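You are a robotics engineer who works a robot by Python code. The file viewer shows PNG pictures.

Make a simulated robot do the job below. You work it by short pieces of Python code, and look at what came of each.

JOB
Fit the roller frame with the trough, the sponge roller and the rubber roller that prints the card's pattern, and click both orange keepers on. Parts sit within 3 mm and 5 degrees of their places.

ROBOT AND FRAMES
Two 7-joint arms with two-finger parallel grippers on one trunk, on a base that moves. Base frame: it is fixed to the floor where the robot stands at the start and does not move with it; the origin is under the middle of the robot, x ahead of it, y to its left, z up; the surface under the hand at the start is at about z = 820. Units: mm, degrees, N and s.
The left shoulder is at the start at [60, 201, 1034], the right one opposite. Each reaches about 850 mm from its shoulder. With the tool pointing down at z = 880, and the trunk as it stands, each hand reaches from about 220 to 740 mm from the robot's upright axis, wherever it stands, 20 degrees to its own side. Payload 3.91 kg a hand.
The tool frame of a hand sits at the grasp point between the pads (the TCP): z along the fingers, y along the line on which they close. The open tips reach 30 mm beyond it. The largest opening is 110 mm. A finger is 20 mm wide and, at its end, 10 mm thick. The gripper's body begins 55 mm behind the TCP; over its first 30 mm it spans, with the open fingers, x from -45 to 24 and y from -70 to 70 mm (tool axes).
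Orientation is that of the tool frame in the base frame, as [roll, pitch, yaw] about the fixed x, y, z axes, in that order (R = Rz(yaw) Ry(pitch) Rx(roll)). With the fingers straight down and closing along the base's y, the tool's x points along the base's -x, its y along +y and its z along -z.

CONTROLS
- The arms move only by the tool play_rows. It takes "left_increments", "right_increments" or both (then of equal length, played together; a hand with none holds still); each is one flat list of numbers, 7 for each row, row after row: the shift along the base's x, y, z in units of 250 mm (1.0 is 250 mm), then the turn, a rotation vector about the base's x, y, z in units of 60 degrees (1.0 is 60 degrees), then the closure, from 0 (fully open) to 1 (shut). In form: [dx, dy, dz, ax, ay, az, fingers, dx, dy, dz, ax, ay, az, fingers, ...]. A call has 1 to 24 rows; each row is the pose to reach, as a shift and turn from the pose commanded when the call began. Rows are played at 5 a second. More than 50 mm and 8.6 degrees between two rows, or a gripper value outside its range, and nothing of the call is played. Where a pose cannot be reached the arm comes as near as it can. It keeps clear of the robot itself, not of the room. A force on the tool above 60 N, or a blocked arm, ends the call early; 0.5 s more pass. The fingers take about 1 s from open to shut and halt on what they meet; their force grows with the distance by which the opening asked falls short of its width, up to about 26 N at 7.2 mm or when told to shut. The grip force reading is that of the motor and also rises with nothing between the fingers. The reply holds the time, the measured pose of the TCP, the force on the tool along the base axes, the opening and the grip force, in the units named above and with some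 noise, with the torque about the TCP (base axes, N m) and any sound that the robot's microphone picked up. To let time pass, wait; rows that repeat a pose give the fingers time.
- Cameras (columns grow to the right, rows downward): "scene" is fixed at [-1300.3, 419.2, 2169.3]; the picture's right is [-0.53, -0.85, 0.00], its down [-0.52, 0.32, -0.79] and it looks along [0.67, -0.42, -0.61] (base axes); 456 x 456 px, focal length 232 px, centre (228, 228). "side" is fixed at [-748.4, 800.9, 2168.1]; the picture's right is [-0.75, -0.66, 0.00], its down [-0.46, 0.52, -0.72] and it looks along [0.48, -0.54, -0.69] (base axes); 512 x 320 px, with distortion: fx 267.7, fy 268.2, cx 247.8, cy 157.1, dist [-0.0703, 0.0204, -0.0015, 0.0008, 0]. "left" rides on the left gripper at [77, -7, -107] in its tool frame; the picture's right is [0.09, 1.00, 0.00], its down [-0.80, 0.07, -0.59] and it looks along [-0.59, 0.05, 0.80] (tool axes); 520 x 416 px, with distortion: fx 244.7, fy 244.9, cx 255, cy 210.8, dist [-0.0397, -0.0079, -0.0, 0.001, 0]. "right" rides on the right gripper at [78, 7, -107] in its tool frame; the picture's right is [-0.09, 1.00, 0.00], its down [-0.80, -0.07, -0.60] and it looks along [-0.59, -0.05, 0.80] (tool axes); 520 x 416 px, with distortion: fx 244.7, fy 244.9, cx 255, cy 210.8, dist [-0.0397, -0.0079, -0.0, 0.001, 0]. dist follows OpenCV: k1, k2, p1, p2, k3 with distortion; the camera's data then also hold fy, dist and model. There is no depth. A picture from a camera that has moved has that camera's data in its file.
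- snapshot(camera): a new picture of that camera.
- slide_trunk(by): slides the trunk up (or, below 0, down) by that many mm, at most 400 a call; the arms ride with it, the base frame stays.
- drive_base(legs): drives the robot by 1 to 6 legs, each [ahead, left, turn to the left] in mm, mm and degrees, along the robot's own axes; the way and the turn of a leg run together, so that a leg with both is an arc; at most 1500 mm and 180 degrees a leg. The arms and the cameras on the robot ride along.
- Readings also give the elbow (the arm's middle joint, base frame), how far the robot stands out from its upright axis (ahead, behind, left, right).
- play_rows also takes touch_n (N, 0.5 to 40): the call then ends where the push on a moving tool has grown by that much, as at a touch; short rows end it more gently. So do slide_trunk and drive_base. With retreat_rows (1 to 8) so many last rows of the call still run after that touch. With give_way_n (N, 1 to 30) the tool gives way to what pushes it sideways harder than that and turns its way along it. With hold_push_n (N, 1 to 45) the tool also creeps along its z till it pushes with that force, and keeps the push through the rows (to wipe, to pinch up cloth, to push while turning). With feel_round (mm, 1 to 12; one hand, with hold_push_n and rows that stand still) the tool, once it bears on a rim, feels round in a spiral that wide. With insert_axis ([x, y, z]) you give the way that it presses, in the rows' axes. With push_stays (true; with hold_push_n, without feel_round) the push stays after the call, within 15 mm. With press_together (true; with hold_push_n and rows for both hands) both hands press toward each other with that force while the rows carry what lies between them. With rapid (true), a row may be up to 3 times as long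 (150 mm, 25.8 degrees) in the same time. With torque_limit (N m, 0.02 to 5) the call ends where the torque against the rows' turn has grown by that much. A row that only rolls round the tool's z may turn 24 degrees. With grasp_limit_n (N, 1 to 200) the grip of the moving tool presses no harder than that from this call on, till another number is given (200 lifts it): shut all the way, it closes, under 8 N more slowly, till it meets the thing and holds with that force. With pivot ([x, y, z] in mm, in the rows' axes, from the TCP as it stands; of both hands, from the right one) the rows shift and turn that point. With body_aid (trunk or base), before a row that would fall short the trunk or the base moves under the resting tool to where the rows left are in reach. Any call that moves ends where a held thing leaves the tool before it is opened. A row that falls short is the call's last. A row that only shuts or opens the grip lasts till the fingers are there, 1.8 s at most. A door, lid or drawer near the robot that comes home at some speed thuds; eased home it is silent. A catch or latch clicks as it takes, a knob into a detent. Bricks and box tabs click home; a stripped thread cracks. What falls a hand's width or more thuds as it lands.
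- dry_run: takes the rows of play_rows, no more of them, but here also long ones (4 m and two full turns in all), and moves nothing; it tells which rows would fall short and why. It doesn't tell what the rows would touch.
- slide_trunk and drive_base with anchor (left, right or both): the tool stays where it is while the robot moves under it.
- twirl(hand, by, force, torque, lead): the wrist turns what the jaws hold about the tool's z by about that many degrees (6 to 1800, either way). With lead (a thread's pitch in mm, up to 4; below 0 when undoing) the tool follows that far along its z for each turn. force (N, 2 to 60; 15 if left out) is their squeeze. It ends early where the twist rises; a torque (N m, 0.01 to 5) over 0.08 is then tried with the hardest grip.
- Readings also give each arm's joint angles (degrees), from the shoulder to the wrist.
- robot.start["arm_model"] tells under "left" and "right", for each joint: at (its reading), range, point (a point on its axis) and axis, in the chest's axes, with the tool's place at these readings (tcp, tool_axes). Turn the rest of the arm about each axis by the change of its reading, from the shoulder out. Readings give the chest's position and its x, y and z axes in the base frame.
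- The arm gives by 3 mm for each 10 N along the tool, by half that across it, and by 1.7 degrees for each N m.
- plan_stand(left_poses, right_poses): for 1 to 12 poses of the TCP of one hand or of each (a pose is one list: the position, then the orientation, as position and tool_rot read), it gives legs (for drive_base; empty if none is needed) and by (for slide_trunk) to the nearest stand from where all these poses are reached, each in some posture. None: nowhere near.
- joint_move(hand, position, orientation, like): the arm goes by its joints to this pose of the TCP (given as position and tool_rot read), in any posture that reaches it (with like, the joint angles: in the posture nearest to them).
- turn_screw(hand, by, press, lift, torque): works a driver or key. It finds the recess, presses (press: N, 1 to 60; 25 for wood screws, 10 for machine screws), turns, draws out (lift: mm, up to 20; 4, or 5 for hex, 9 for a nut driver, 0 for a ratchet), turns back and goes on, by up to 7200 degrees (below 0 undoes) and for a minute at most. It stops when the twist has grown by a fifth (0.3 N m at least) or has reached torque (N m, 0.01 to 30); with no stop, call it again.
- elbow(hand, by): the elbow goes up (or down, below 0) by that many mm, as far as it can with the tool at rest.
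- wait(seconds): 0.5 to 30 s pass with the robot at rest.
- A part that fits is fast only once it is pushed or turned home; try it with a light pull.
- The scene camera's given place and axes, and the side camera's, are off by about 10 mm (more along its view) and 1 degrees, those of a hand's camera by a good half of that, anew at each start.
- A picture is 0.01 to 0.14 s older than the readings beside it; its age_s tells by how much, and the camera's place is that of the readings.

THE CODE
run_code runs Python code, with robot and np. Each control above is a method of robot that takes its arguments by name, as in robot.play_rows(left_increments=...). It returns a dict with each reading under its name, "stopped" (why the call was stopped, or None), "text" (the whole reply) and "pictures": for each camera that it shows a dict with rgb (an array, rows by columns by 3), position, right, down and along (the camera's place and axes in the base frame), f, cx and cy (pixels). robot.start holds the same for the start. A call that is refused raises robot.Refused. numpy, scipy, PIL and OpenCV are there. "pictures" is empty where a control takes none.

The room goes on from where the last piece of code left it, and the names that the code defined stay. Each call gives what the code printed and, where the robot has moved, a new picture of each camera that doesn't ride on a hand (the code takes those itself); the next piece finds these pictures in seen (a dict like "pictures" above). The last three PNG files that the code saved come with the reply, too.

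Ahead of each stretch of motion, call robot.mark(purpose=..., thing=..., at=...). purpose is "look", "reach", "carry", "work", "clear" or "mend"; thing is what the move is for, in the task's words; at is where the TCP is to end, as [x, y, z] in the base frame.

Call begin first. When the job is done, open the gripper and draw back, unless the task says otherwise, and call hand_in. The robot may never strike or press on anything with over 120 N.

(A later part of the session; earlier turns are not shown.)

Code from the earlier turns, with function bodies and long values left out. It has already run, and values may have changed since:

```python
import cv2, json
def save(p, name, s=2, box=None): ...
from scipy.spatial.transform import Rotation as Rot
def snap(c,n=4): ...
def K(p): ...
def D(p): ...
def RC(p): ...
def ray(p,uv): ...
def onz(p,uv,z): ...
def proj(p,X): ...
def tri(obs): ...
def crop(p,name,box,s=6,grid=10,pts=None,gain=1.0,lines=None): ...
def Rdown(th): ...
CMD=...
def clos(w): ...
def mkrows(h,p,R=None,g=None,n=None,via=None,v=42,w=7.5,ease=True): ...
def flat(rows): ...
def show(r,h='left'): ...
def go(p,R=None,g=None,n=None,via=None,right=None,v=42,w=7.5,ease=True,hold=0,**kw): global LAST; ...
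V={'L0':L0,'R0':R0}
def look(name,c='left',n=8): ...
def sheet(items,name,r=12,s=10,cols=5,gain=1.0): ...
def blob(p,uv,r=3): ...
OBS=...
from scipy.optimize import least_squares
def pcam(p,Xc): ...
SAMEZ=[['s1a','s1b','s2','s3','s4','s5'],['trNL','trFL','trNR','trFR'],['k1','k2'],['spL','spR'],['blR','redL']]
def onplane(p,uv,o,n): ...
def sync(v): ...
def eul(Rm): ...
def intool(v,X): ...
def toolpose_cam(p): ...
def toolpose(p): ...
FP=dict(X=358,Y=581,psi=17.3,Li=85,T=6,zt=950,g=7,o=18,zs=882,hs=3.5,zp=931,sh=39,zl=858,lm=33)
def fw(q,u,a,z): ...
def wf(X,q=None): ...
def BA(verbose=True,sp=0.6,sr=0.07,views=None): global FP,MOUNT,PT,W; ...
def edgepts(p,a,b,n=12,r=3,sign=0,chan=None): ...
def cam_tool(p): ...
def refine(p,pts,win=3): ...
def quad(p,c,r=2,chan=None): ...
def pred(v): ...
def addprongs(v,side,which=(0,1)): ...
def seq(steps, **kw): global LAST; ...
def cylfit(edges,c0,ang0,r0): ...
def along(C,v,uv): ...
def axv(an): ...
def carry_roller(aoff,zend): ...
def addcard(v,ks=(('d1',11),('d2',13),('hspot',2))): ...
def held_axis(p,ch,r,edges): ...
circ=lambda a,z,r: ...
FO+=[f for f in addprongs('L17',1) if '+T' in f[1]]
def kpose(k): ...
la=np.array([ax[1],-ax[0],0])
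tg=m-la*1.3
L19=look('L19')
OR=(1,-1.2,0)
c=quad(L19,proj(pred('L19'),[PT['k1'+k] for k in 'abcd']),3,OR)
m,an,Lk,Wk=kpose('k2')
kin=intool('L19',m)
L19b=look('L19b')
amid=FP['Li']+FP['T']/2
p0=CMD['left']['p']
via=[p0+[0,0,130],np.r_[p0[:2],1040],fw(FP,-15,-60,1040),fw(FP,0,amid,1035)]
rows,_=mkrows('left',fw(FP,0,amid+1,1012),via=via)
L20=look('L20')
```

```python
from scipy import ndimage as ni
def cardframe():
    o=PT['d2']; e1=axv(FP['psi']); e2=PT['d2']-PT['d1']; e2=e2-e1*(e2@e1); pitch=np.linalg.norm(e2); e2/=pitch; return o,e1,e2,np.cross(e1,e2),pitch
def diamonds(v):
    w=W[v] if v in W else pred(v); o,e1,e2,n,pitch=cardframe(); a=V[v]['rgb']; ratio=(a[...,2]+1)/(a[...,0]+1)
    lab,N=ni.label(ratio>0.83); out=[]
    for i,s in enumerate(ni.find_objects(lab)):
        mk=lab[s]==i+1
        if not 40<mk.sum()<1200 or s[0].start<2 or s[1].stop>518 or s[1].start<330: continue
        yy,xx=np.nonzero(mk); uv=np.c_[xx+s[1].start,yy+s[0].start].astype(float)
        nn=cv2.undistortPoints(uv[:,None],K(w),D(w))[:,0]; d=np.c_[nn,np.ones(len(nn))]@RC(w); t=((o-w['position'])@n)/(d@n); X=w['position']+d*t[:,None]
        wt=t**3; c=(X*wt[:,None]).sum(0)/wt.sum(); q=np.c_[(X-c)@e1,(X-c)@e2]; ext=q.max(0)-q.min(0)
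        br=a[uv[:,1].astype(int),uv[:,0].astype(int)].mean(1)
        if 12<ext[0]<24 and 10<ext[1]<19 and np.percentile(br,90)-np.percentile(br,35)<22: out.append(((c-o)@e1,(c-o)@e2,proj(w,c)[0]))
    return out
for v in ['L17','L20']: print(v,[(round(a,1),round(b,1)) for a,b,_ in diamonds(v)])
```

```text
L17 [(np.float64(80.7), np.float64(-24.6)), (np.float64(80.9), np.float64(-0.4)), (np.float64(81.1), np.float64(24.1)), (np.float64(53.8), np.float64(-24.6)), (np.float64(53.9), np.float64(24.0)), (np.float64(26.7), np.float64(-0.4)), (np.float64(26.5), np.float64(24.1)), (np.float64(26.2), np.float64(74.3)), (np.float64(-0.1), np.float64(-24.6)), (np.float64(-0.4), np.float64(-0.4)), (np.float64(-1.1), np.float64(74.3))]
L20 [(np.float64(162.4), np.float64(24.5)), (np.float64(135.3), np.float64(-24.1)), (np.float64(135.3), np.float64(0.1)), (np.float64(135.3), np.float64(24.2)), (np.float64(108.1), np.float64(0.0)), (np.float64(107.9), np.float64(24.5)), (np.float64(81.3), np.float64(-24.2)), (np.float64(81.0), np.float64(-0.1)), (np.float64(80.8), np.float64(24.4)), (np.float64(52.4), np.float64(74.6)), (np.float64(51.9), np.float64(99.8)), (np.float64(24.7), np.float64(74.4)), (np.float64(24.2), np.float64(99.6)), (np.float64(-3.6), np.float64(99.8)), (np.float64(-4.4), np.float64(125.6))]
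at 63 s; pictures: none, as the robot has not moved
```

```python
DM={}
def adddia(vs):
    for v in vs:
        for a,b,uv in diamonds(v):
            i,j=int(round(a/27)),int(round(b/24.6))
            if j<=3: DM.setdefault('D%d_%d'%(i,j),{})[v]=tuple(uv)
    for k,o in DM.items():
        if len(o)>=2 and np.ptp([V[v]['position'] for v in o],axis=0).max()>50: OBS[k]=o
adddia(['L4','L5','L7','L8','L11','L12','L16','L17','L20'])
FO=[f for f in FO if not(f[0]=='L17' and f[1]=='-g,Li+T,zt')]
c1=quad(L20,[(231.3,154.7),(247,156),(247.7,148),(231.7,147)],1.5); c2=quad(L20,[(266.5,157.5),(282,158.7),(283,150.7),(267.2,149.5)],1.5); print(c1,c2)
FO+=[('L20',e,tuple(q)) for e,q in zip(['-o,Li,zt','-g,Li,zt','-g,Li+T,zt','-o,Li+T,zt','g,Li,zt','o,Li,zt','o,Li+T,zt','g,Li+T,zt'],np.r_[c1,c2])]
OBS['jigNL']={'L0':(507.3,34.7),'L20':(117,38)}; SAMEZ.append(['jigNL','jigFR'])
OBS['cardpat']['L20']=(342.7,179)
import time; t0=time.time(); BA(False,views=['L7','L12','L17','L20']); print(time.time()-t0,len(OBS))
def kedge(p):
    ct=cam_tool(p); E=edgepts(p,(236,186.7),(280,189.8),10,2,chan=OR); F_=edgepts(p,(237,157.7),(282,161.2),10,2,chan=OR)
    return np.array([onz(ct,e,24.1)[0] for e in E]),np.array([onz(ct,e,39.5)[0] for e in F_])
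for p in (L19,L19b,L20): a,b=kedge(p); print('far top',a.mean().round(2),(a[-3:].mean()-a[:3].mean()).round(2),'near bottom',b.mean().round(2),(b[-3:].mean()-b[:3].mean()).round(2))
m,an,Lk,Wk=kpose('k2'); kin=intool('L19',m); print(kin)
print('plate top centre in tool',intool('L20',fw(FP,0,FP['Li']+FP['T']/2,FP['zt'])))
```

```text
[[231.25 155.42]
 [246.88 155.85]
 [247.58 147.76]
 [231.66 147.35]] [[266.76 157.59]
 [281.97 158.98]
 [283.   150.76]
 [267.42 150.1 ]]
cost 137.9 mountL [-5.17 -1.83 -0.76 -0.    0.11 -0.2 ] sd [0.43 0.24 0.99 0.07 0.07 0.06] fing [-0.38  0.43 -0.16] ferr 0.52
frame X=360.93(0.28) Y=589.47(0.38) psi=17.56(0.08) Li=84.01(0.16) T=6.21(0.03) zt=945.62(1.02) g=7.46(0.03) o=19.22(0.06) zs=875.87(1.07) hs=3.42(0.06) zp=926.28(1.10) sh=38.98(0.50) zl=850.38(1.21) lm=34.84(0.27)
frame outl [('L4', 'sh,-Li,zs', [0.7, 1.6]), ('L0', '-sh,Li,zs', [0.1, 1.6]), ('L0', '-hs,-Li-T,zs', [-0.0, -0.8])] lips [-0.04  0.21 -0.06  0.12  0.47  0.5  -0.06 -0.7 ]
L7 [ 0.18 -0.32  0.52  0.01  0.   -0.08] tool [356.97 602.98 889.1 ] [  0.05  -0.23 -72.4 ] frame [  0.31  14.07 889.1 ] []
L12 [-0.67  0.06 -0.19 -0.03  0.05 -0.03] tool [356.1  603.99 903.06] [ -0.14  -0.14 -72.33] frame [ -0.22  15.3  903.06] []
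L17 [ 0.62  0.32 -0.17  0.04 -0.04  0.05] tool [ 357.49  598.66 1015.26] [ -0.05  -0.34 -72.27] frame [  -0.5     9.8  1015.26] []
L20 [-0.03 -0.21 -0.17 -0.02 -0.   -0.01] tool [ 334.75  674.62 1010.8 ] [  0.21  -0.24 -72.62] frame [   0.74   89.08 1010.8 ] []
12.154152393341064 45
far top -7.03 -0.14 near bottom 5.46 0.01
far top -7.31 -0.2 near bottom 5.1 0.08
far top -7.63 -0.05 near bottom 5.68 0.24
[-0.73  0.02 24.09]
plate top centre in tool [-1.71 -0.98 65.18]
at 63 s; pictures: none, as the robot has not moved
```

```python
kb=np.array([-1.05,0,40.])
def kerr(w,side): return wf(w['pt']+w['Rt']@kb)-[0,side*(FP['Li']+FP['T']/2),FP['zt']]
def dfr(u,a,z): return fw(FP,u,a,z)-fw(FP,0,0,0)
e=kerr(W['L20'],1); print(e); sync('L20')
r=go(CMD['left']['p']-dfr(e[0],e[1],e[2]-3),Rdown(-72.35),n=3)
L21=look('L21'); save(L21,'a.png'); crop(L21,'b.png',(200,115,320,200),9,gain=1.2)
adddia(['L21']); OBS['jigNL']['L21']=tuple(refine(L21,proj(pred('L21'),PT['jigNL']),4)[0]); OBS['jigNL']['L20']=tuple(refine(L20,[(117,38)],4)[0])
for k,uv in [('t1',(188.3,16)),('t2',(211.5,18)),('t3',(85.5,46)),('t4',(112.3,50.3)),('t5',(262.5,38.5))]:
    uv=blob(L20,uv,4); OBS[k]={'L20':uv,'L21':blob(L21,proj(pred('L21'),onz(W['L20'],uv,818))[0],4)}; PT[k]=onz(W['L20'],uv,818); SAMEZ[0].append(k)
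BA(False,views=['L20','L21']); print(kerr(W['L20'],1),kerr(W['L21'],1),[k for k in OBS if 'L21' in OBS[k]])
```

```text
[ 0.89  0.76 25.18]
sync shift [ 0.41  1.18 -1.2 ]
t 64.1 stopped None | pos [333.1, 673.7, 990.8] rot [179.9, 0.2, 107.4] F [-0.3, 0.4, 0.0] T [0.0, 0.02, 0.0] w 33.4 gf 26.1 j [46.2, 29.1, -15.7, 58.0, -2.4, 76.4, -131.3]
   left joints allow a turn about the tool's z of [40.0, -330.0]
L21 [ 303.3  745.  1095.9] [0. 0. 0.]
cost 138.8 mountL [-5.16 -1.86 -0.8  -0.01  0.09 -0.2 ] sd [0.43 0.24 0.99 0.07 0.06 0.06] fing [-0.38  0.44 -0.16] ferr 0.52
frame X=360.87(0.27) Y=589.52(0.38) psi=17.58(0.08) Li=83.99(0.16) T=6.21(0.03) zt=945.70(1.02) g=7.46(0.03) o=19.21(0.06) zs=875.96(1.07) hs=3.42(0.06) zp=926.36(1.09) sh=38.98(0.50) zl=850.43(1.21) lm=34.84(0.27)
frame outl [('L4', 'sh,-Li,zs', [0.7, 1.6]), ('L0', '-sh,Li,zs', [0.1, 1.7]), ('L0', '-hs,-Li-T,zs', [-0.0, -0.8])] lips [-0.02  0.23 -0.07  0.12  0.48  0.51 -0.07 -0.7 ]
L20 [-0.09 -0.18 -0.09 -0.02  0.01 -0.01] tool [ 334.69  674.65 1010.87] [  0.2   -0.23 -72.62] frame [   0.75   89.06 1010.87] []
L21 [ 0.45 -0.18 -0.13 -0.   -0.02  0.  ] tool [333.76 673.3  989.91] [  0.19  -0.24 -72.63] frame [ -0.54  88.06 989.91] []
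[ 0.89  0.75 25.18] [-0.41 -0.26  4.22] ['D3_-1', 'D3_0', 'D1_3', 'jigNL', 't1', 't2', 't3', 't4', 't5']
at 64 s; pictures: scene, side, a.png, b.png
```

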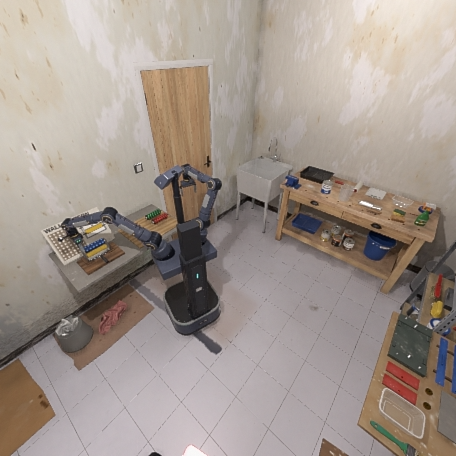

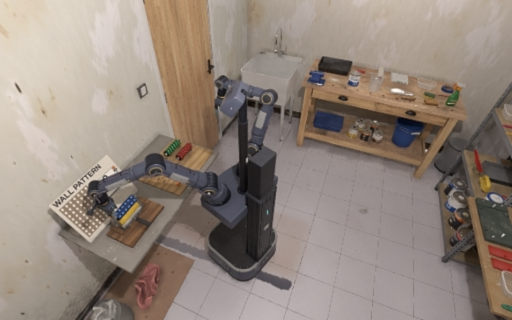

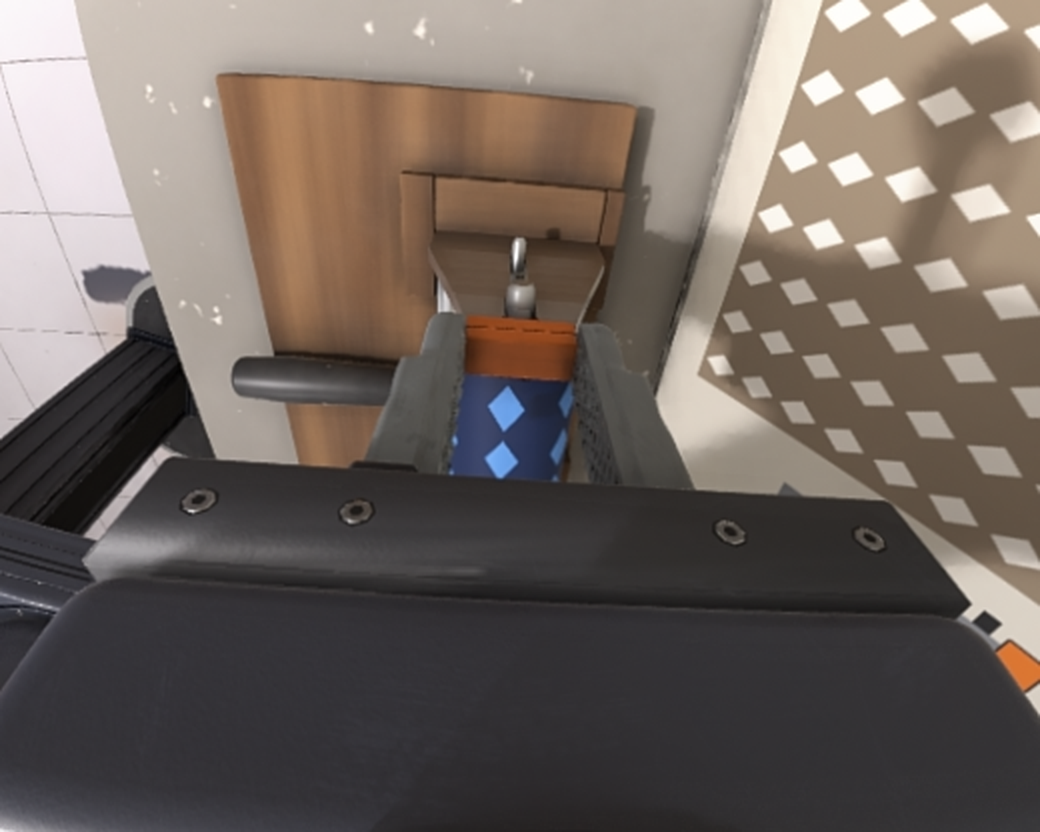

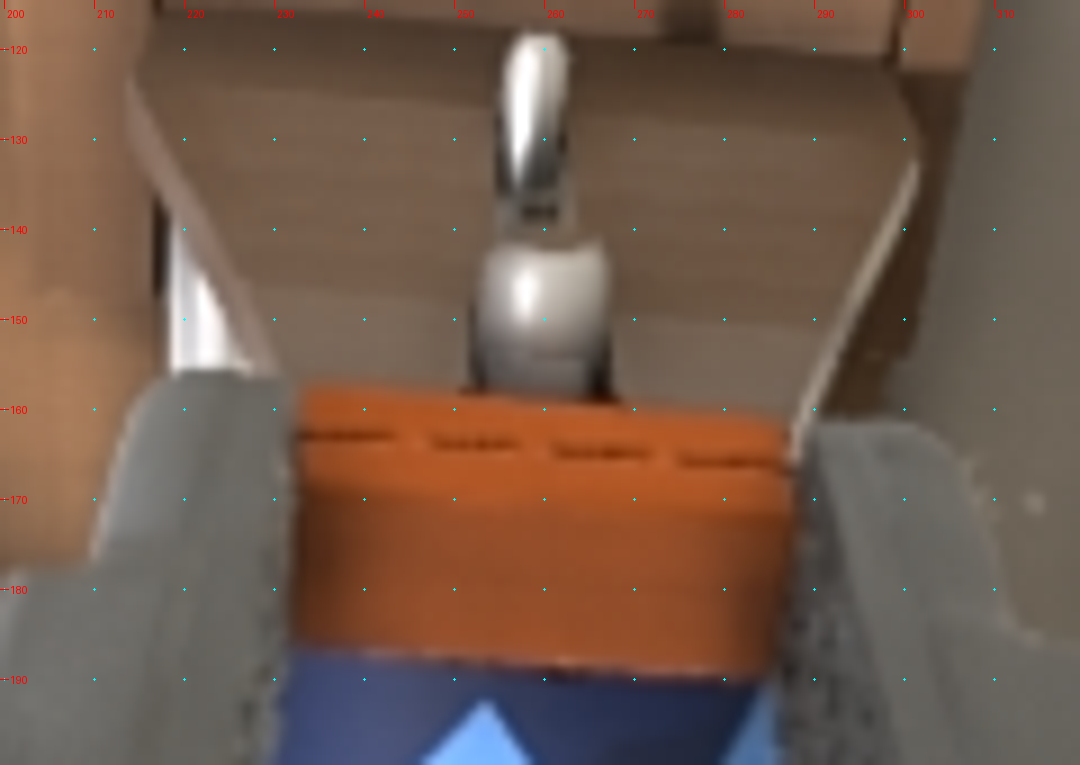

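```python
sync('L21'); p0=CMD['left']['p'].copy()
robot.mark(purpose='work',thing='orange keeper',at=[float(x) for x in p0+dfr(0.3,0.25,-12.2)])
r=seq([dict(p=p0+dfr(0.3,0.25,-2),n=1,ease=False),dict(p=p0+dfr(0.3,0.25,-14),n=6,ease=False)],touch_n=4)
print([l for l in r['text'].split('\n') if 'sound' in l or 'click' in l or 'heard' in l])
L22=look('L22'); crop(L22,'b.png',(200,115,320,200),9,gain=1.2); print(kerr(pred('L22'),1)); a,b=kedge(L22); print(a.mean(),b.mean())
```

```text
sync shift [-0.37 -0.33  1.29]
t 65.7 stopped None | pos [335.5, 672.9, 978.3] rot [179.9, 0.2, 107.4] F [-0.1, -0.8, 2.4] T [0.02, 0.01, 0.0] w 33.4 gf 25.9 j [46.5, 29.8, -15.5, 59.1, -2.3, 74.6, -131.4]
   left joints allow a turn about the tool's z of [50.0, -330.0]
[]
L22 [ 304.8  744.6 1083.3] [0. 0. 0.]
[ 0.91 -1.16 -8.17]
-7.729807934803029 5.19885998490558
at 66 s; pictures: scene, side, b.png
```

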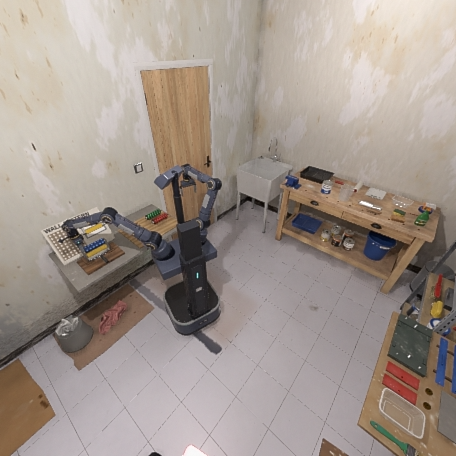

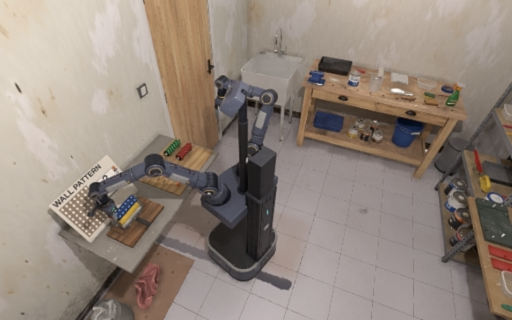

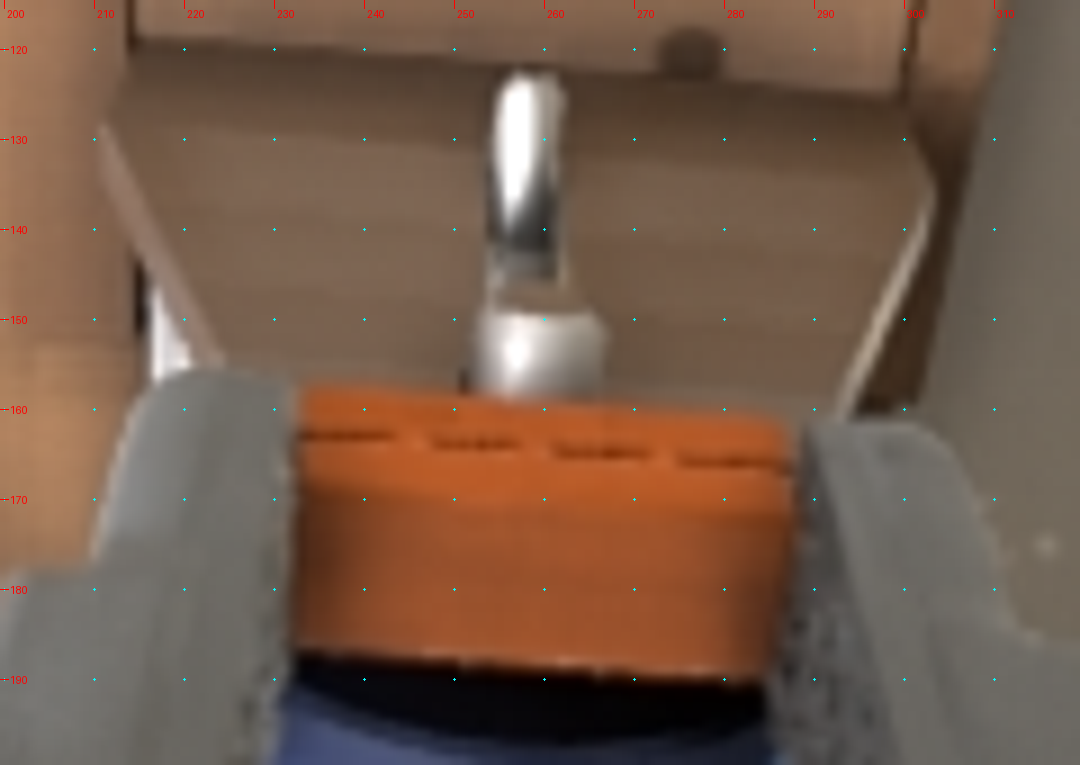

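```python
pseat=CMD['left']['p'].copy()
r=go(pseat+[0,0,-6],n=4,ease=False,hold=2)
print(r['text'])
L23=look('L23'); crop(L23,'b.png',(200,115,320,200),9,gain=1.2); print(kerr(pred('L23'),1)); a,b=kedge(L23); print(a.mean(),b.mean())
```

```text
t 67.0 stopped None | pos [335.5, 672.8, 978.0] rot [179.9, 0.1, 107.4] F [0.2, 0.1, 14.2] T [-0.11, 0.15, 0.01] w 33.4 gf 25.7 j [46.5, 30.0, -15.5, 59.0, -2.4, 74.5, -131.3]
   left_mean force [0.32, -0.01, 14.01]
   right_mean force [-0.13, 0.3, -0.04]
   left joints allow a turn about the tool's z of [50.0, -330.0]
t: 67.0
left_position: [335.5, 672.8, 978.0]
left_tool_rot: [179.9, 0.1, 107.4]
left_contact_force: [0.2, 0.1, 14.2]
left_mean force: [0.32, -0.01, 14.01]
left_torque: [-0.11, 0.15, 0.01]
left_gripper_width: 33.4
left_gripper_force: 25.7
left_joint angles: [46.5, 30.0, -15.5, 59.0, -2.4, 74.5, -131.3]
left_elbow: [175.3, 415.5, 1264.0]
right_position: [347.8, -231.5, 1177.1]
right_tool_rot: [180.0, 0.0, -180.0]
right_contact_force: [-0.1, 0.4, 0.5]
right_mean force: [-0.13, 0.3, -0.04]
right_torque: [0.03, 0.01, -0.01]
right_gripper_width: 110.4
right_gripper_force: 0.1
right_joint angles: [-23.6, -1.7, -5.8, 91.6, -19.3, 96.2, 16.7]
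right_elbow: [49.3, -321.1, 1347.6]
left joints allow a turn about the tool's z of: [50.0, -330.0]
trunk travel left (down, up): [-477.0, 113.0]
robot x, y, heading: [-2.6, 2.1, 0.0]
stands out: [395.0, 287.0, 773.0, 392.0]
chest position: [-0.0, -0.8, 1033.1]
chest axes: [[1.0, -0.0001, -0.0008], [0.0001, 1.0, 0.0002], [0.0008, -0.0002, 1.0]]
L23 [ 304.9  744.6 1083.3] [0. 0. 0.]
[ 0.87 -0.91 -8.48]
-7.7493217377049035 5.178664295192145
at 67 s; pictures: scene, side, b.png
```

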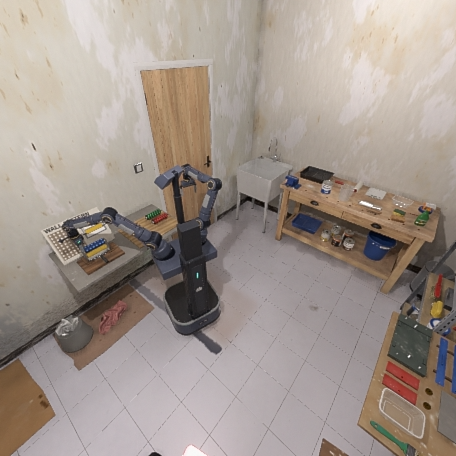

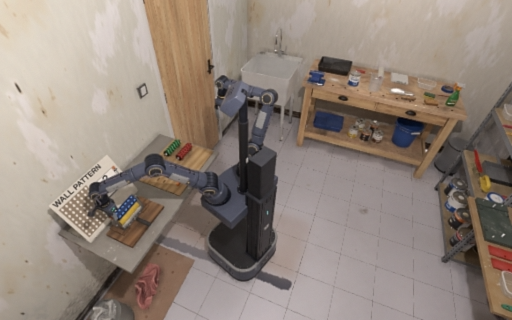

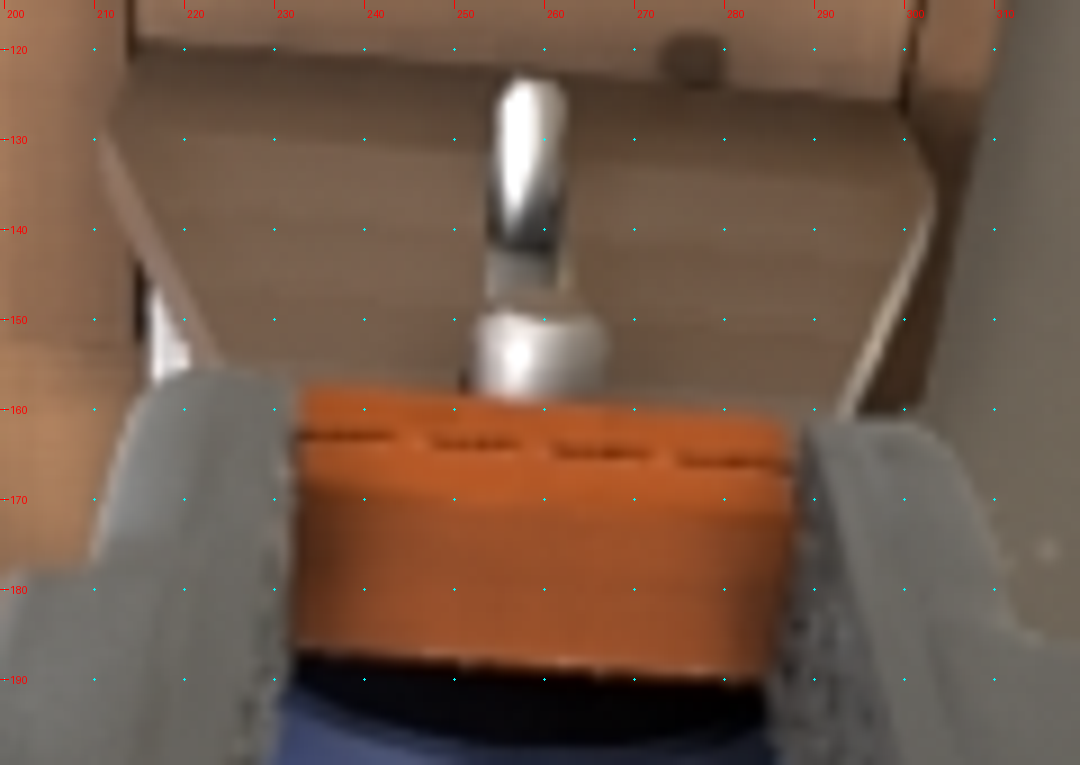

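```python
r=go(pseat+[0,0,-12],n=4,ease=False,hold=2)
L24=look('L24'); crop(L24,'b.png',(200,115,320,200),9,gain=1.2); print(kerr(pred('L24'),1)); a,b=kedge(L24); print(a.mean(),b.mean())
print([l for l in r['text'].split('\n') if not l.startswith(('left','right','chest','t','robot','stands'))])
```

```text
t 68.3 stopped None | pos [335.5, 672.7, 977.9] rot [180.0, -0.2, 107.3] F [-0.6, 0.4, 23.2] T [-0.09, 0.32, 0.01] w 33.4 gf 25.3 j [46.4, 30.1, -15.6, 59.0, -2.6, 74.4, -131.2]
   left_mean force [-0.31, 0.16, 23.18]
   right_mean force [-0.19, -0.27, -0.07]
   left joints allow a turn about the tool's z of [50.0, -330.0]
L24 [ 304.7  745.  1081.7] [0. 0. 0.]
[ 0.65 -0.36 -9.48]
-7.846053849221718 5.168230572962946
[]
at 68 s; pictures: scene, side, b.png
```

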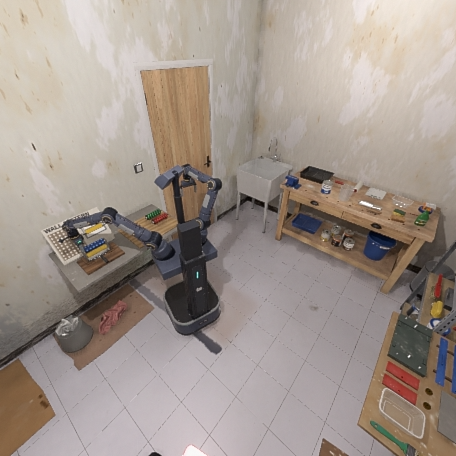

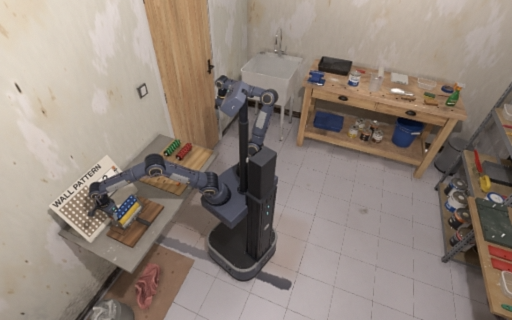

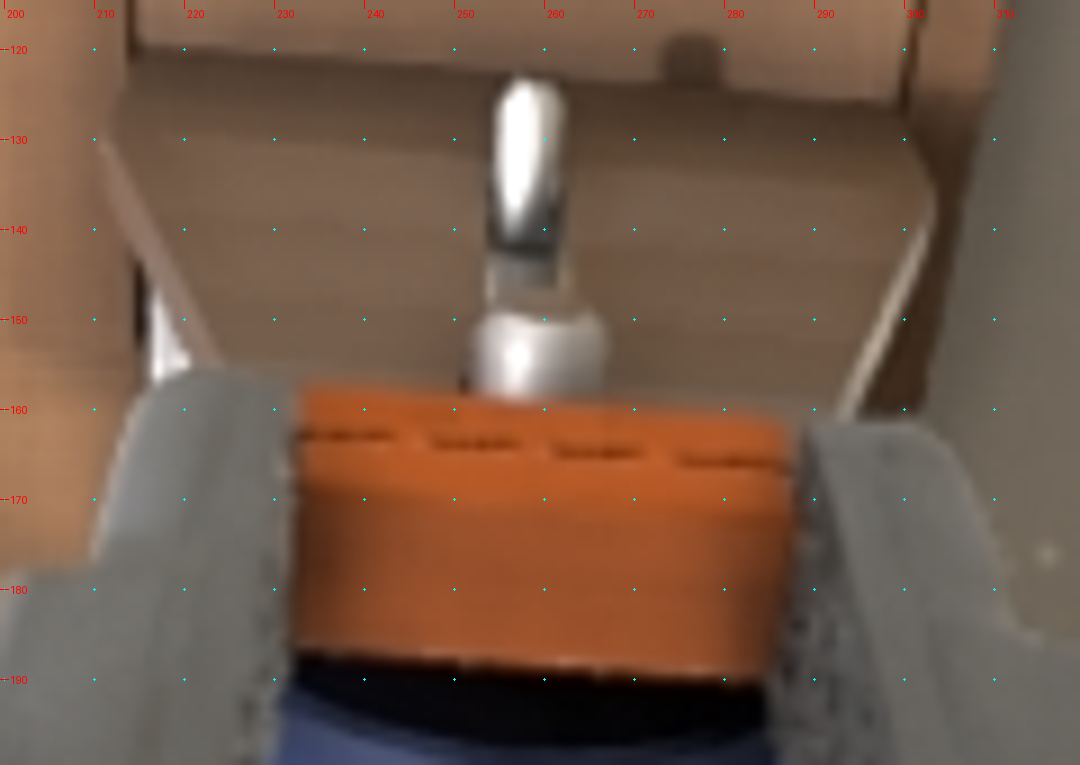

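```python
r=go(pseat+[0,0,4.5],n=4,hold=3)
L25=look('L25'); crop(L25,'b.png',(200,115,320,200),9,gain=1.2); print(kerr(pred('L25'),1)); a,b=kedge(L25); print(a.mean(),b.mean())
print([l for l in r['text'].split('\n') if not l.startswith(('left','right','chest','t:','trunk','robot','stands'))])
```

```text
t 69.8 stopped None | pos [334.1, 673.9, 981.0] rot [179.8, 0.2, 107.4] F [-0.7, 0.5, 0.0] T [0.06, 0.0, 0.01] w 33.4 gf 26.6 j [46.4, 29.5, -15.5, 59.1, -2.5, 75.0, -131.2]
   left_mean force [-0.13, 0.4, -0.07]
   right_mean force [0.08, 0.12, -0.05]
   left joints allow a turn about the tool's z of [50.0, -330.0]
L25 [ 304.5  744.5 1086.2] [0. 0. 0.]
[ 0.11 -0.45 -5.39]
-7.880315824787404 5.218649661086202
[]
at 70 s; pictures: scene, side, b.png
```

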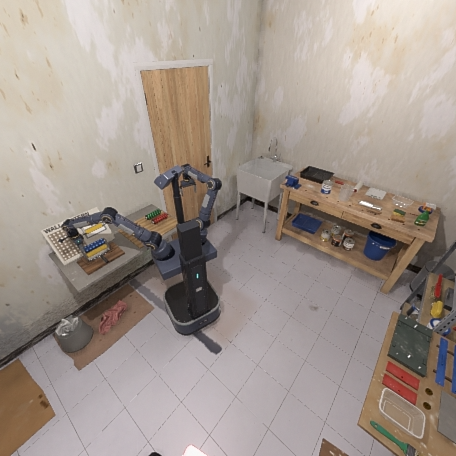

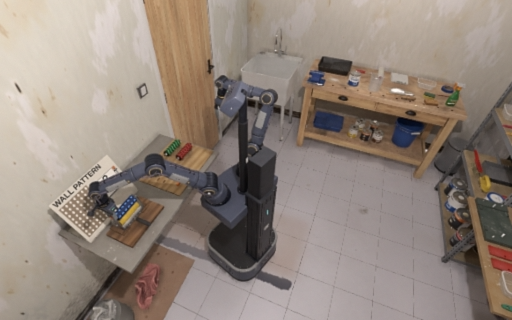

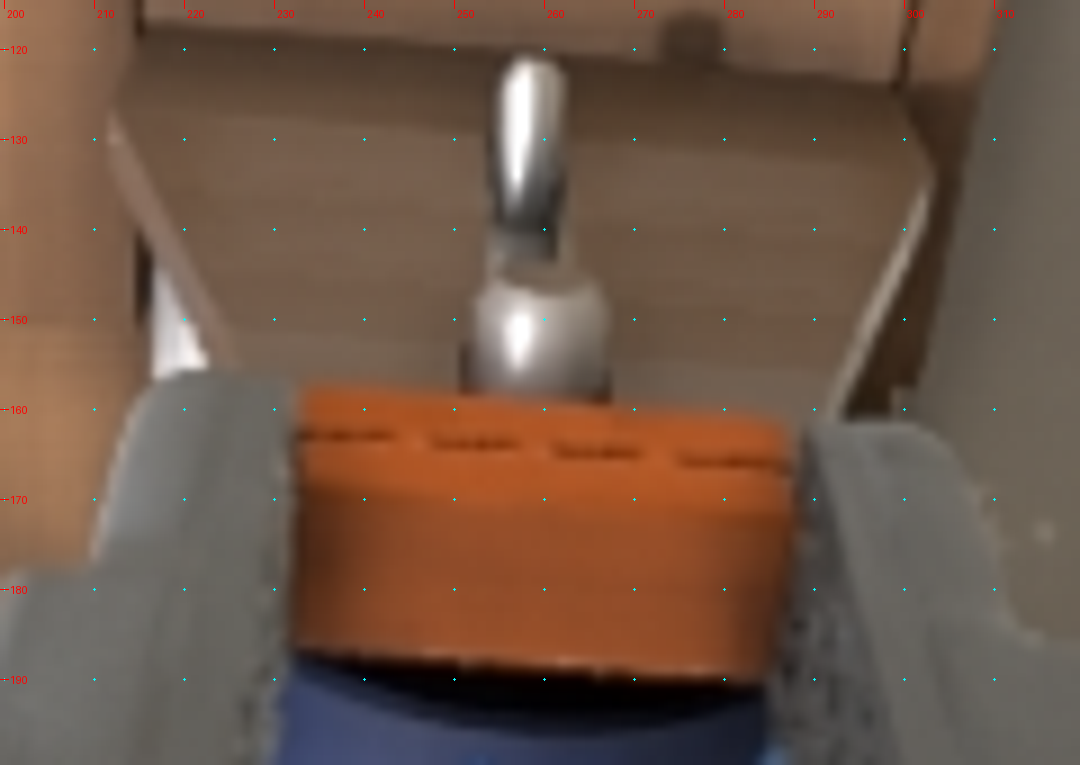

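```python
def addspots(v):
    for k in ['t1','t2','t3','t4','t5']:
        uv=proj(pred(v),PT[k])[0]
        if uv[1]>6: OBS[k][v]=blob(V[v],uv,4)
    OBS['jigNL'][v]=tuple(refine(V[v],proj(pred(v),PT['jigNL']),4)[0])
for v in ['L22','L23','L24','L25']: addspots(v)
adddia(['L22','L23','L24','L25'])
BA(False,views=['L21','L22','L23','L24','L25'])
for v in ['L21','L22','L23','L24','L25']: print(v,kerr(W[v],1),intool(v,fw(FP,-19,87.1,FP['zt'])),intool(v,fw(FP,19,87.1,FP['zt'])))
ct=cam_tool(L24)
for lab,uv in [('top',(259,170.7)),('line',(259,164.3)),('bottom',(259,159.2))]: print(lab,onplane(ct,uv,[5.45,0,0],np.array([1.,0,0])))
crop(L24,'a.png',(205,145,310,200),12,gain=1.4,grid=5); save(L24,'b.png')
S2=snap('side',16); crop(S2,'c.png',(85,185,150,245),14,gain=1.3)
```

```text
cost 143.0 mountL [-5.18 -1.83 -0.73 -0.    0.11 -0.21] sd [0.43 0.23 0.99 0.07 0.06 0.06] fing [-0.38  0.42 -0.16] ferr 0.52
frame X=360.91(0.26) Y=589.45(0.37) psi=17.56(0.07) Li=83.95(0.15) T=6.20(0.03) zt=945.72(1.01) g=7.45(0.03) o=19.20(0.06) zs=875.98(1.06) hs=3.41(0.06) zp=926.39(1.09) sh=38.97(0.50) zl=850.50(1.21) lm=34.82(0.27)
frame outl [('L4', 'sh,-Li,zs', [0.7, 1.6]), ('L0', '-sh,Li,zs', [0.1, 1.6]), ('L0', '-hs,-Li-T,zs', [-0.0, -0.9])] lips [-0.03  0.22 -0.06  0.11  0.46  0.51 -0.06 -0.7 ]
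L21 [ 0.61 -0.36 -0.18 -0.02 -0.02  0.01] tool [333.92 673.12 989.86] [  0.19  -0.25 -72.62] frame [ -0.48  87.92 989.86] []
L22 [-0.48  0.66 -0.04  0.02  0.02 -0.01] tool [334.82 673.52 977.48] [  0.14  -0.23 -72.59] frame [  0.5   88.02 977.48] []
L23 [-0.47  0.53 -0.23  0.02  0.01 -0.02] tool [334.78 673.52 976.99] [  0.13  -0.07 -72.59] frame [  0.45  88.04 976.99] []
L24 [-0.09  0.16  0.57 -0.   -0.    0.03] tool [334.89 673.44 976.79] [  0.06   0.16 -72.66] frame [  0.54  87.93 976.79] []
L25 [ 0.35 -0.3  -0.06 -0.01 -0.01 -0.  ] tool [334.69 672.99 980.24] [  0.15  -0.26 -72.58] frame [  0.21  87.56 980.24] []
L21 [-0.35 -0.36  4.14] [ -0.69 -18.66  44.08] [-0.57 19.34 44.2 ]
L22 [ 0.6  -0.24 -8.24] [ -0.85 -19.58  31.71] [-0.75 18.42 31.81]
L23 [ 0.54 -0.12 -8.73] [ -0.95 -19.52  31.22] [-0.85 18.48 31.31]
L24 [ 0.58 -0.06 -8.94] [ -0.99 -19.57  31.04] [-0.85 18.43 31.09]
L25 [ 0.31 -0.72 -5.48] [ -0.35 -19.3   34.47] [-0.26 18.7  34.57]
top [ 5.45 -0.84 22.53]
line [ 5.45 -0.72 31.14]
bottom [ 5.45 -0.62 38.63]
at 70 s; pictures: a.png, b.png, c.png
```

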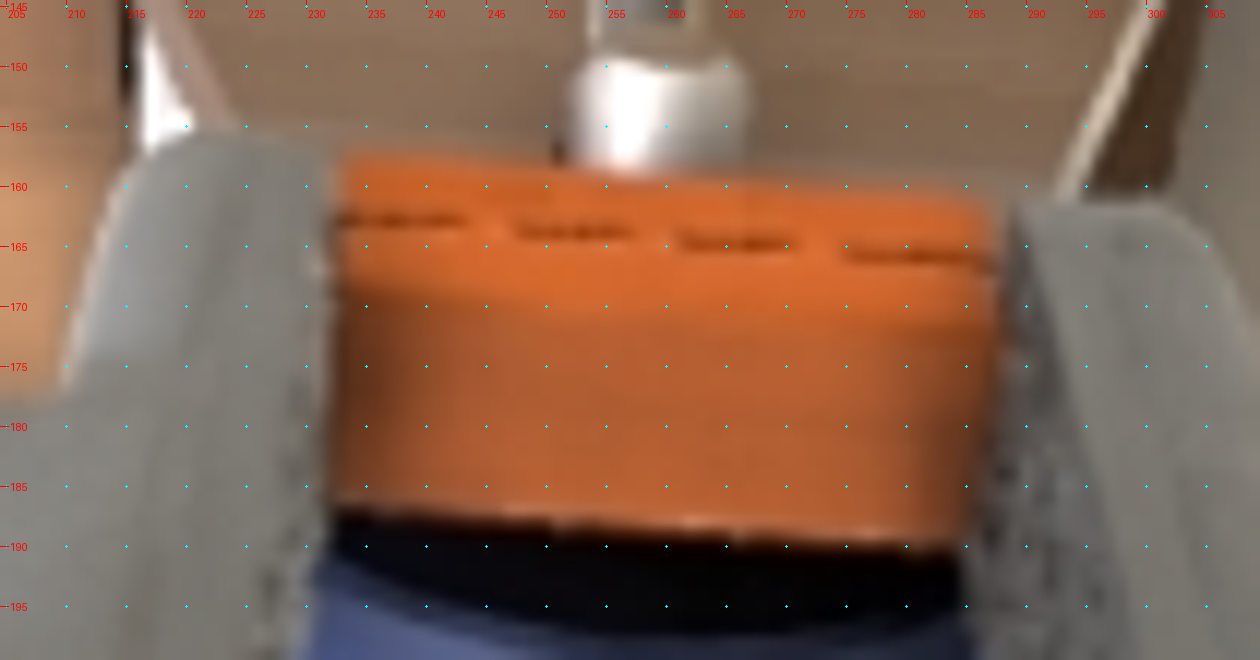

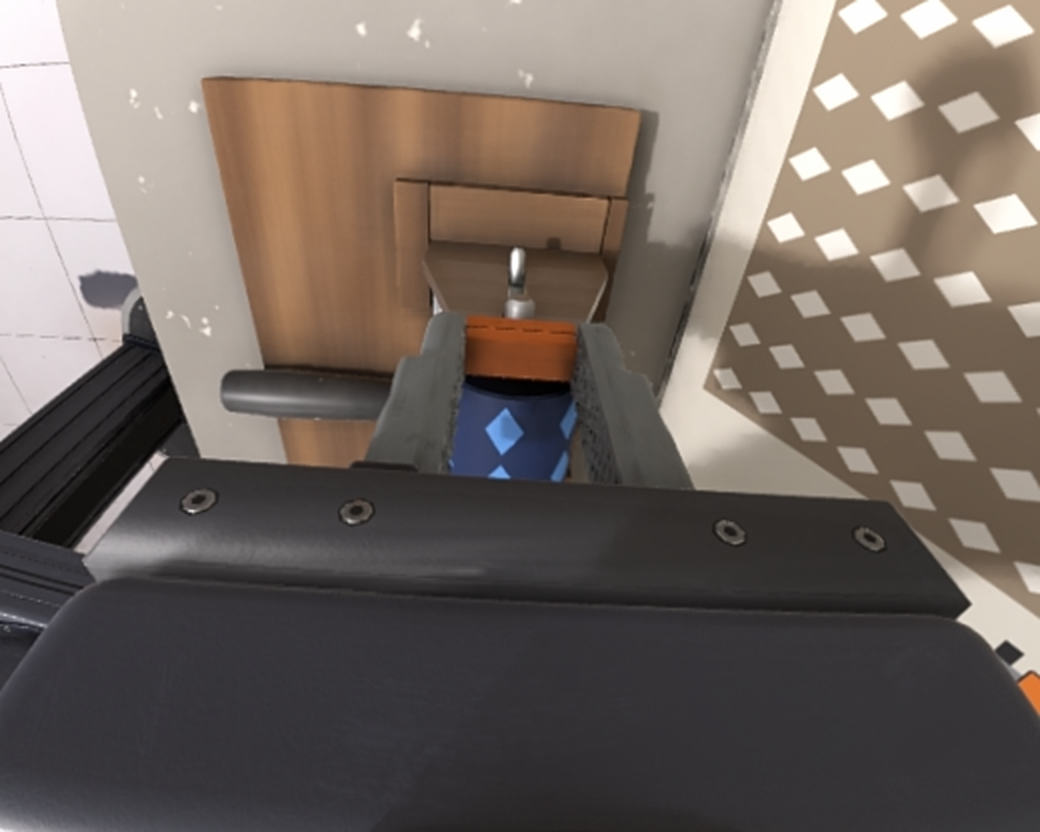

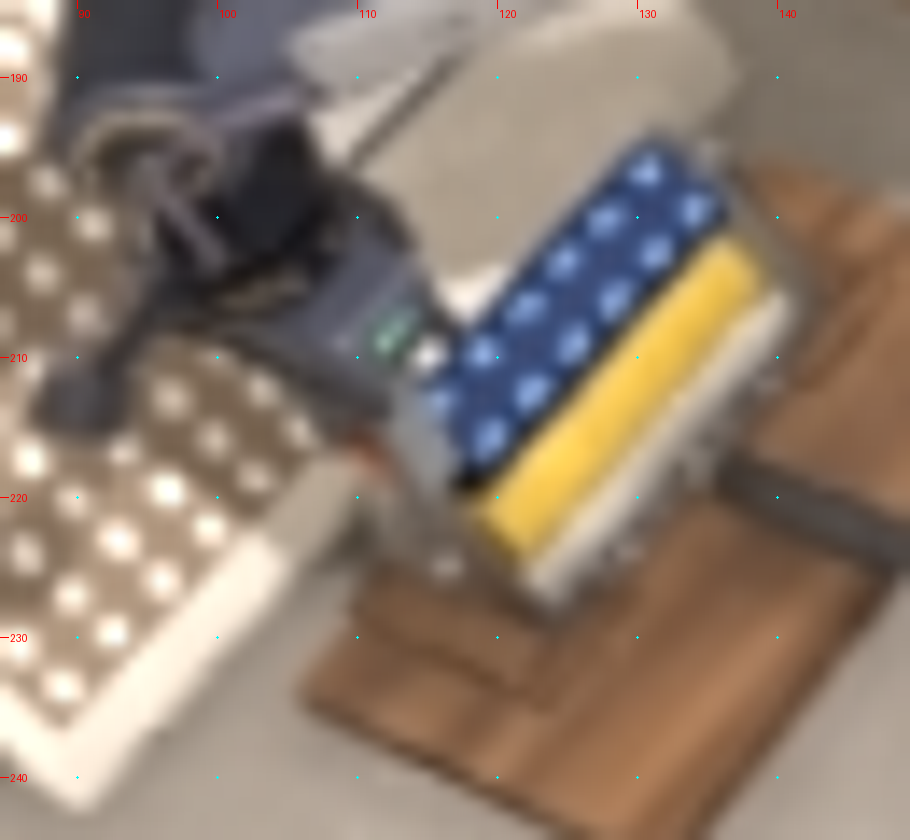

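```python
sync('L25'); p0=CMD['left']['p']+dfr(-0.2,0.4,-0.7)
robot.mark(purpose='mend',thing='orange keeper',at=[float(x) for x in p0])
r=seq([dict(p=p0,n=1,ease=False),dict(p=p0,g=clos(39),n=1,ease=False),dict(p=p0,g=1.0,n=1,ease=False)])
L26=look('L26'); crop(L26,'a.png',(205,135,310,200),11,gain=1.4,grid=5)
def locate(v,keys=None):
    # pose of one view against the fixed scene fit
    p=V[v]; ks=[k for k in OBS if v in OBS[k] and k in PT]; X=[PT[k] for k in ks]+[fw(FP,*eval(e,{},FP)) for a,e,uv in FO if a==v]; U=[OBS[k][v] for k in ks]+[uv for a,e,uv in FO if a==v]
    X=np.array(X);U=np.array(U); pt0,R0_=toolpose(p); t,M=MOUNT['left']
    def un(x): Rt=Rot.from_rotvec(x[3:],degrees=True).as_matrix()@R0_; return pt0+x[:3],Rt
    def f(x):
        pt,Rt=un(x); return np.r_[(pcam(p,(X-pt-Rt@t)@(M@Rt.T).T)-U).ravel()/0.35,x[:3]/0.6,x[3:]/0.07]
    s=least_squares(f,np.zeros(6),loss='soft_l1',f_scale=2); pt,Rt=un(s.x)
    q=dict(p); q['position']=pt+Rt@t; q['right'],q['down'],q['along']=M@Rt.T; q['pt']=pt;q['Rt']=Rt; W[v]=q
    print(v,len(X),'pts rms',(s.fun[:-6].std()*.35).round(2),'frame',wf(pt),eul(Rt)); return q
def fixL(v): addspots(v); adddia([v]); return locate(v)
w=fixL('L26'); print('plate top in tool',intool('L26',fw(FP,0,FP['Li']+FP['T']/2,FP['zt'])))
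```

```text
sync shift [ 0.71 -0.64 -0.17]
t 71.1 stopped None | pos [335.2, 672.7, 981.4] rot [179.9, 0.3, 107.3] F [-0.1, 0.1, 0.2] T [-0.02, -0.01, 0.02] w 32.9 gf 25.5 j [46.5, 29.8, -15.4, 58.6, -2.5, 75.3, -131.2]
   left_mean force [-0.36, -0.29, 0.06]
   right_mean force [0.01, 0.11, 0.09]
   left joints allow a turn about the tool's z of [50.0, -330.0]
L26 [ 305.2  745.6 1085.6] [0. 0. 0.]
L26 9 pts rms 0.07 frame [  0.47  88.03 980.15] [  0.05  -0.27 -72.61]
plate top in tool [-0.82 -0.5  34.43]
at 71 s; pictures: scene, side, a.png
```

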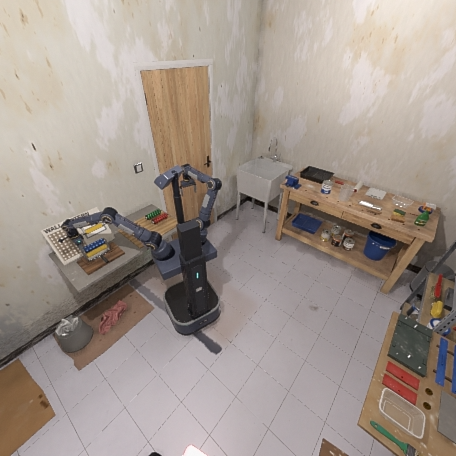

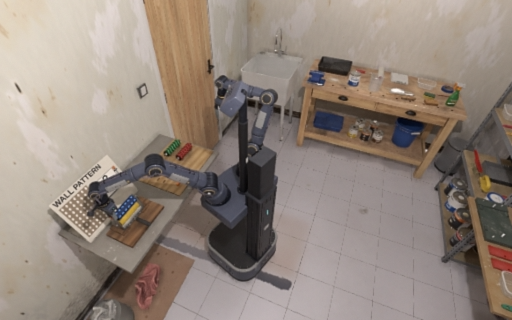

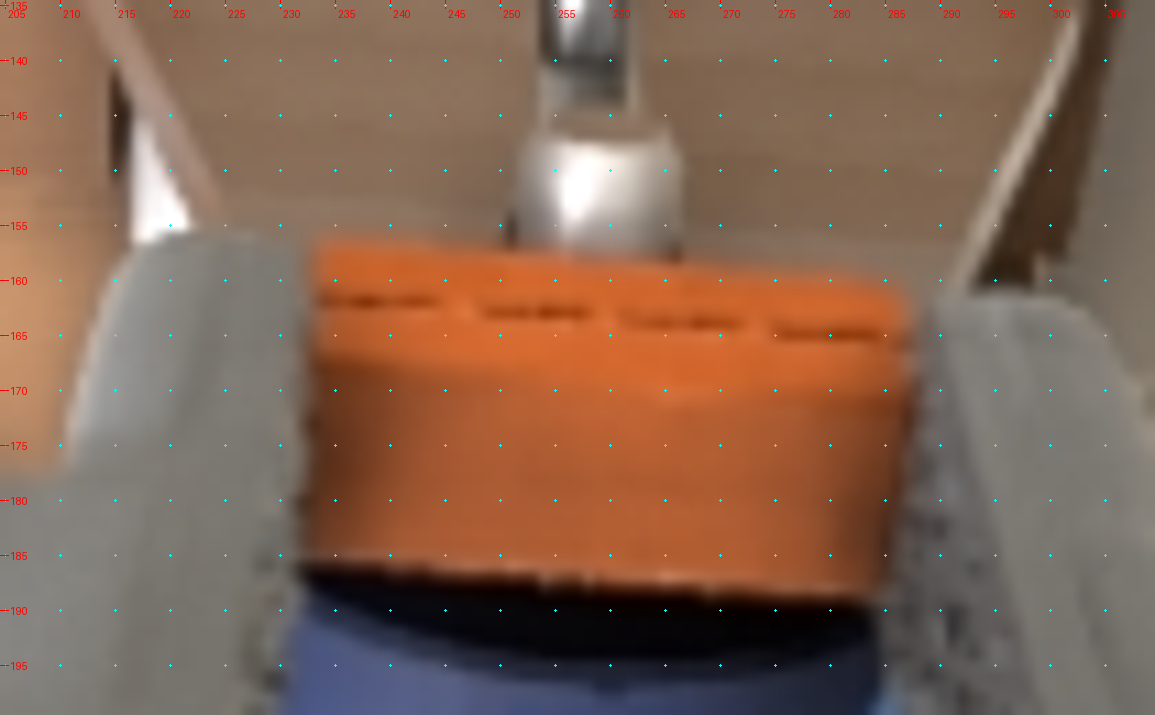

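```python
p0=CMD['left']['p'].copy()
robot.mark(purpose='mend',thing='orange keeper',at=[float(x) for x in p0])
r=seq([dict(p=p0+dfr(0,0,11),n=3,ease=False),dict(p=p0+dfr(-0.5,0.1,9),n=1,ease=False),dict(p=p0+dfr(-0.5,0.1,-1.2),n=4,ease=False)],touch_n=4)
L27=look('L27'); crop(L27,'a.png',(205,135,310,200),11,gain=1.4,grid=5)
w=fixL('L27'); print('plate top in tool',intool('L27',fw(FP,0,FP['Li']+FP['T']/2,FP['zt'])))
def extra(r): print([l for l in r['text'].split('\n') if not l.startswith(('left','right','chest','t:','trunk','robot','stands'))])
extra(r)
for p in (L25,L26,L27): a,b=kedge(p); print(a.mean(),b.mean())
```

```text
t 73.1 stopped None | pos [333.6, 673.0, 980.5] rot [179.8, 0.3, 107.3] F [0.6, -1.1, 0.9] T [0.04, -0.02, 0.04] w 32.9 gf 26.1 j [46.6, 29.6, -15.3, 59.2, -2.5, 74.9, -131.3]
   left joints allow a turn about the tool's z of [50.0, -330.0]
L27 [ 302.8  745.6 1083.9] [0. 0. 0.]
L27 9 pts rms 0.09 frame [ -0.8   88.16 978.99] [  0.12  -0.31 -72.64]
plate top in tool [-0.92  0.74 33.28]
[]
-7.874785545543956 5.213714252782914
-7.086568072023556 5.7148990891493625
-7.0420819873028035 5.729369848284241
at 73 s; pictures: scene, side, a.png
```

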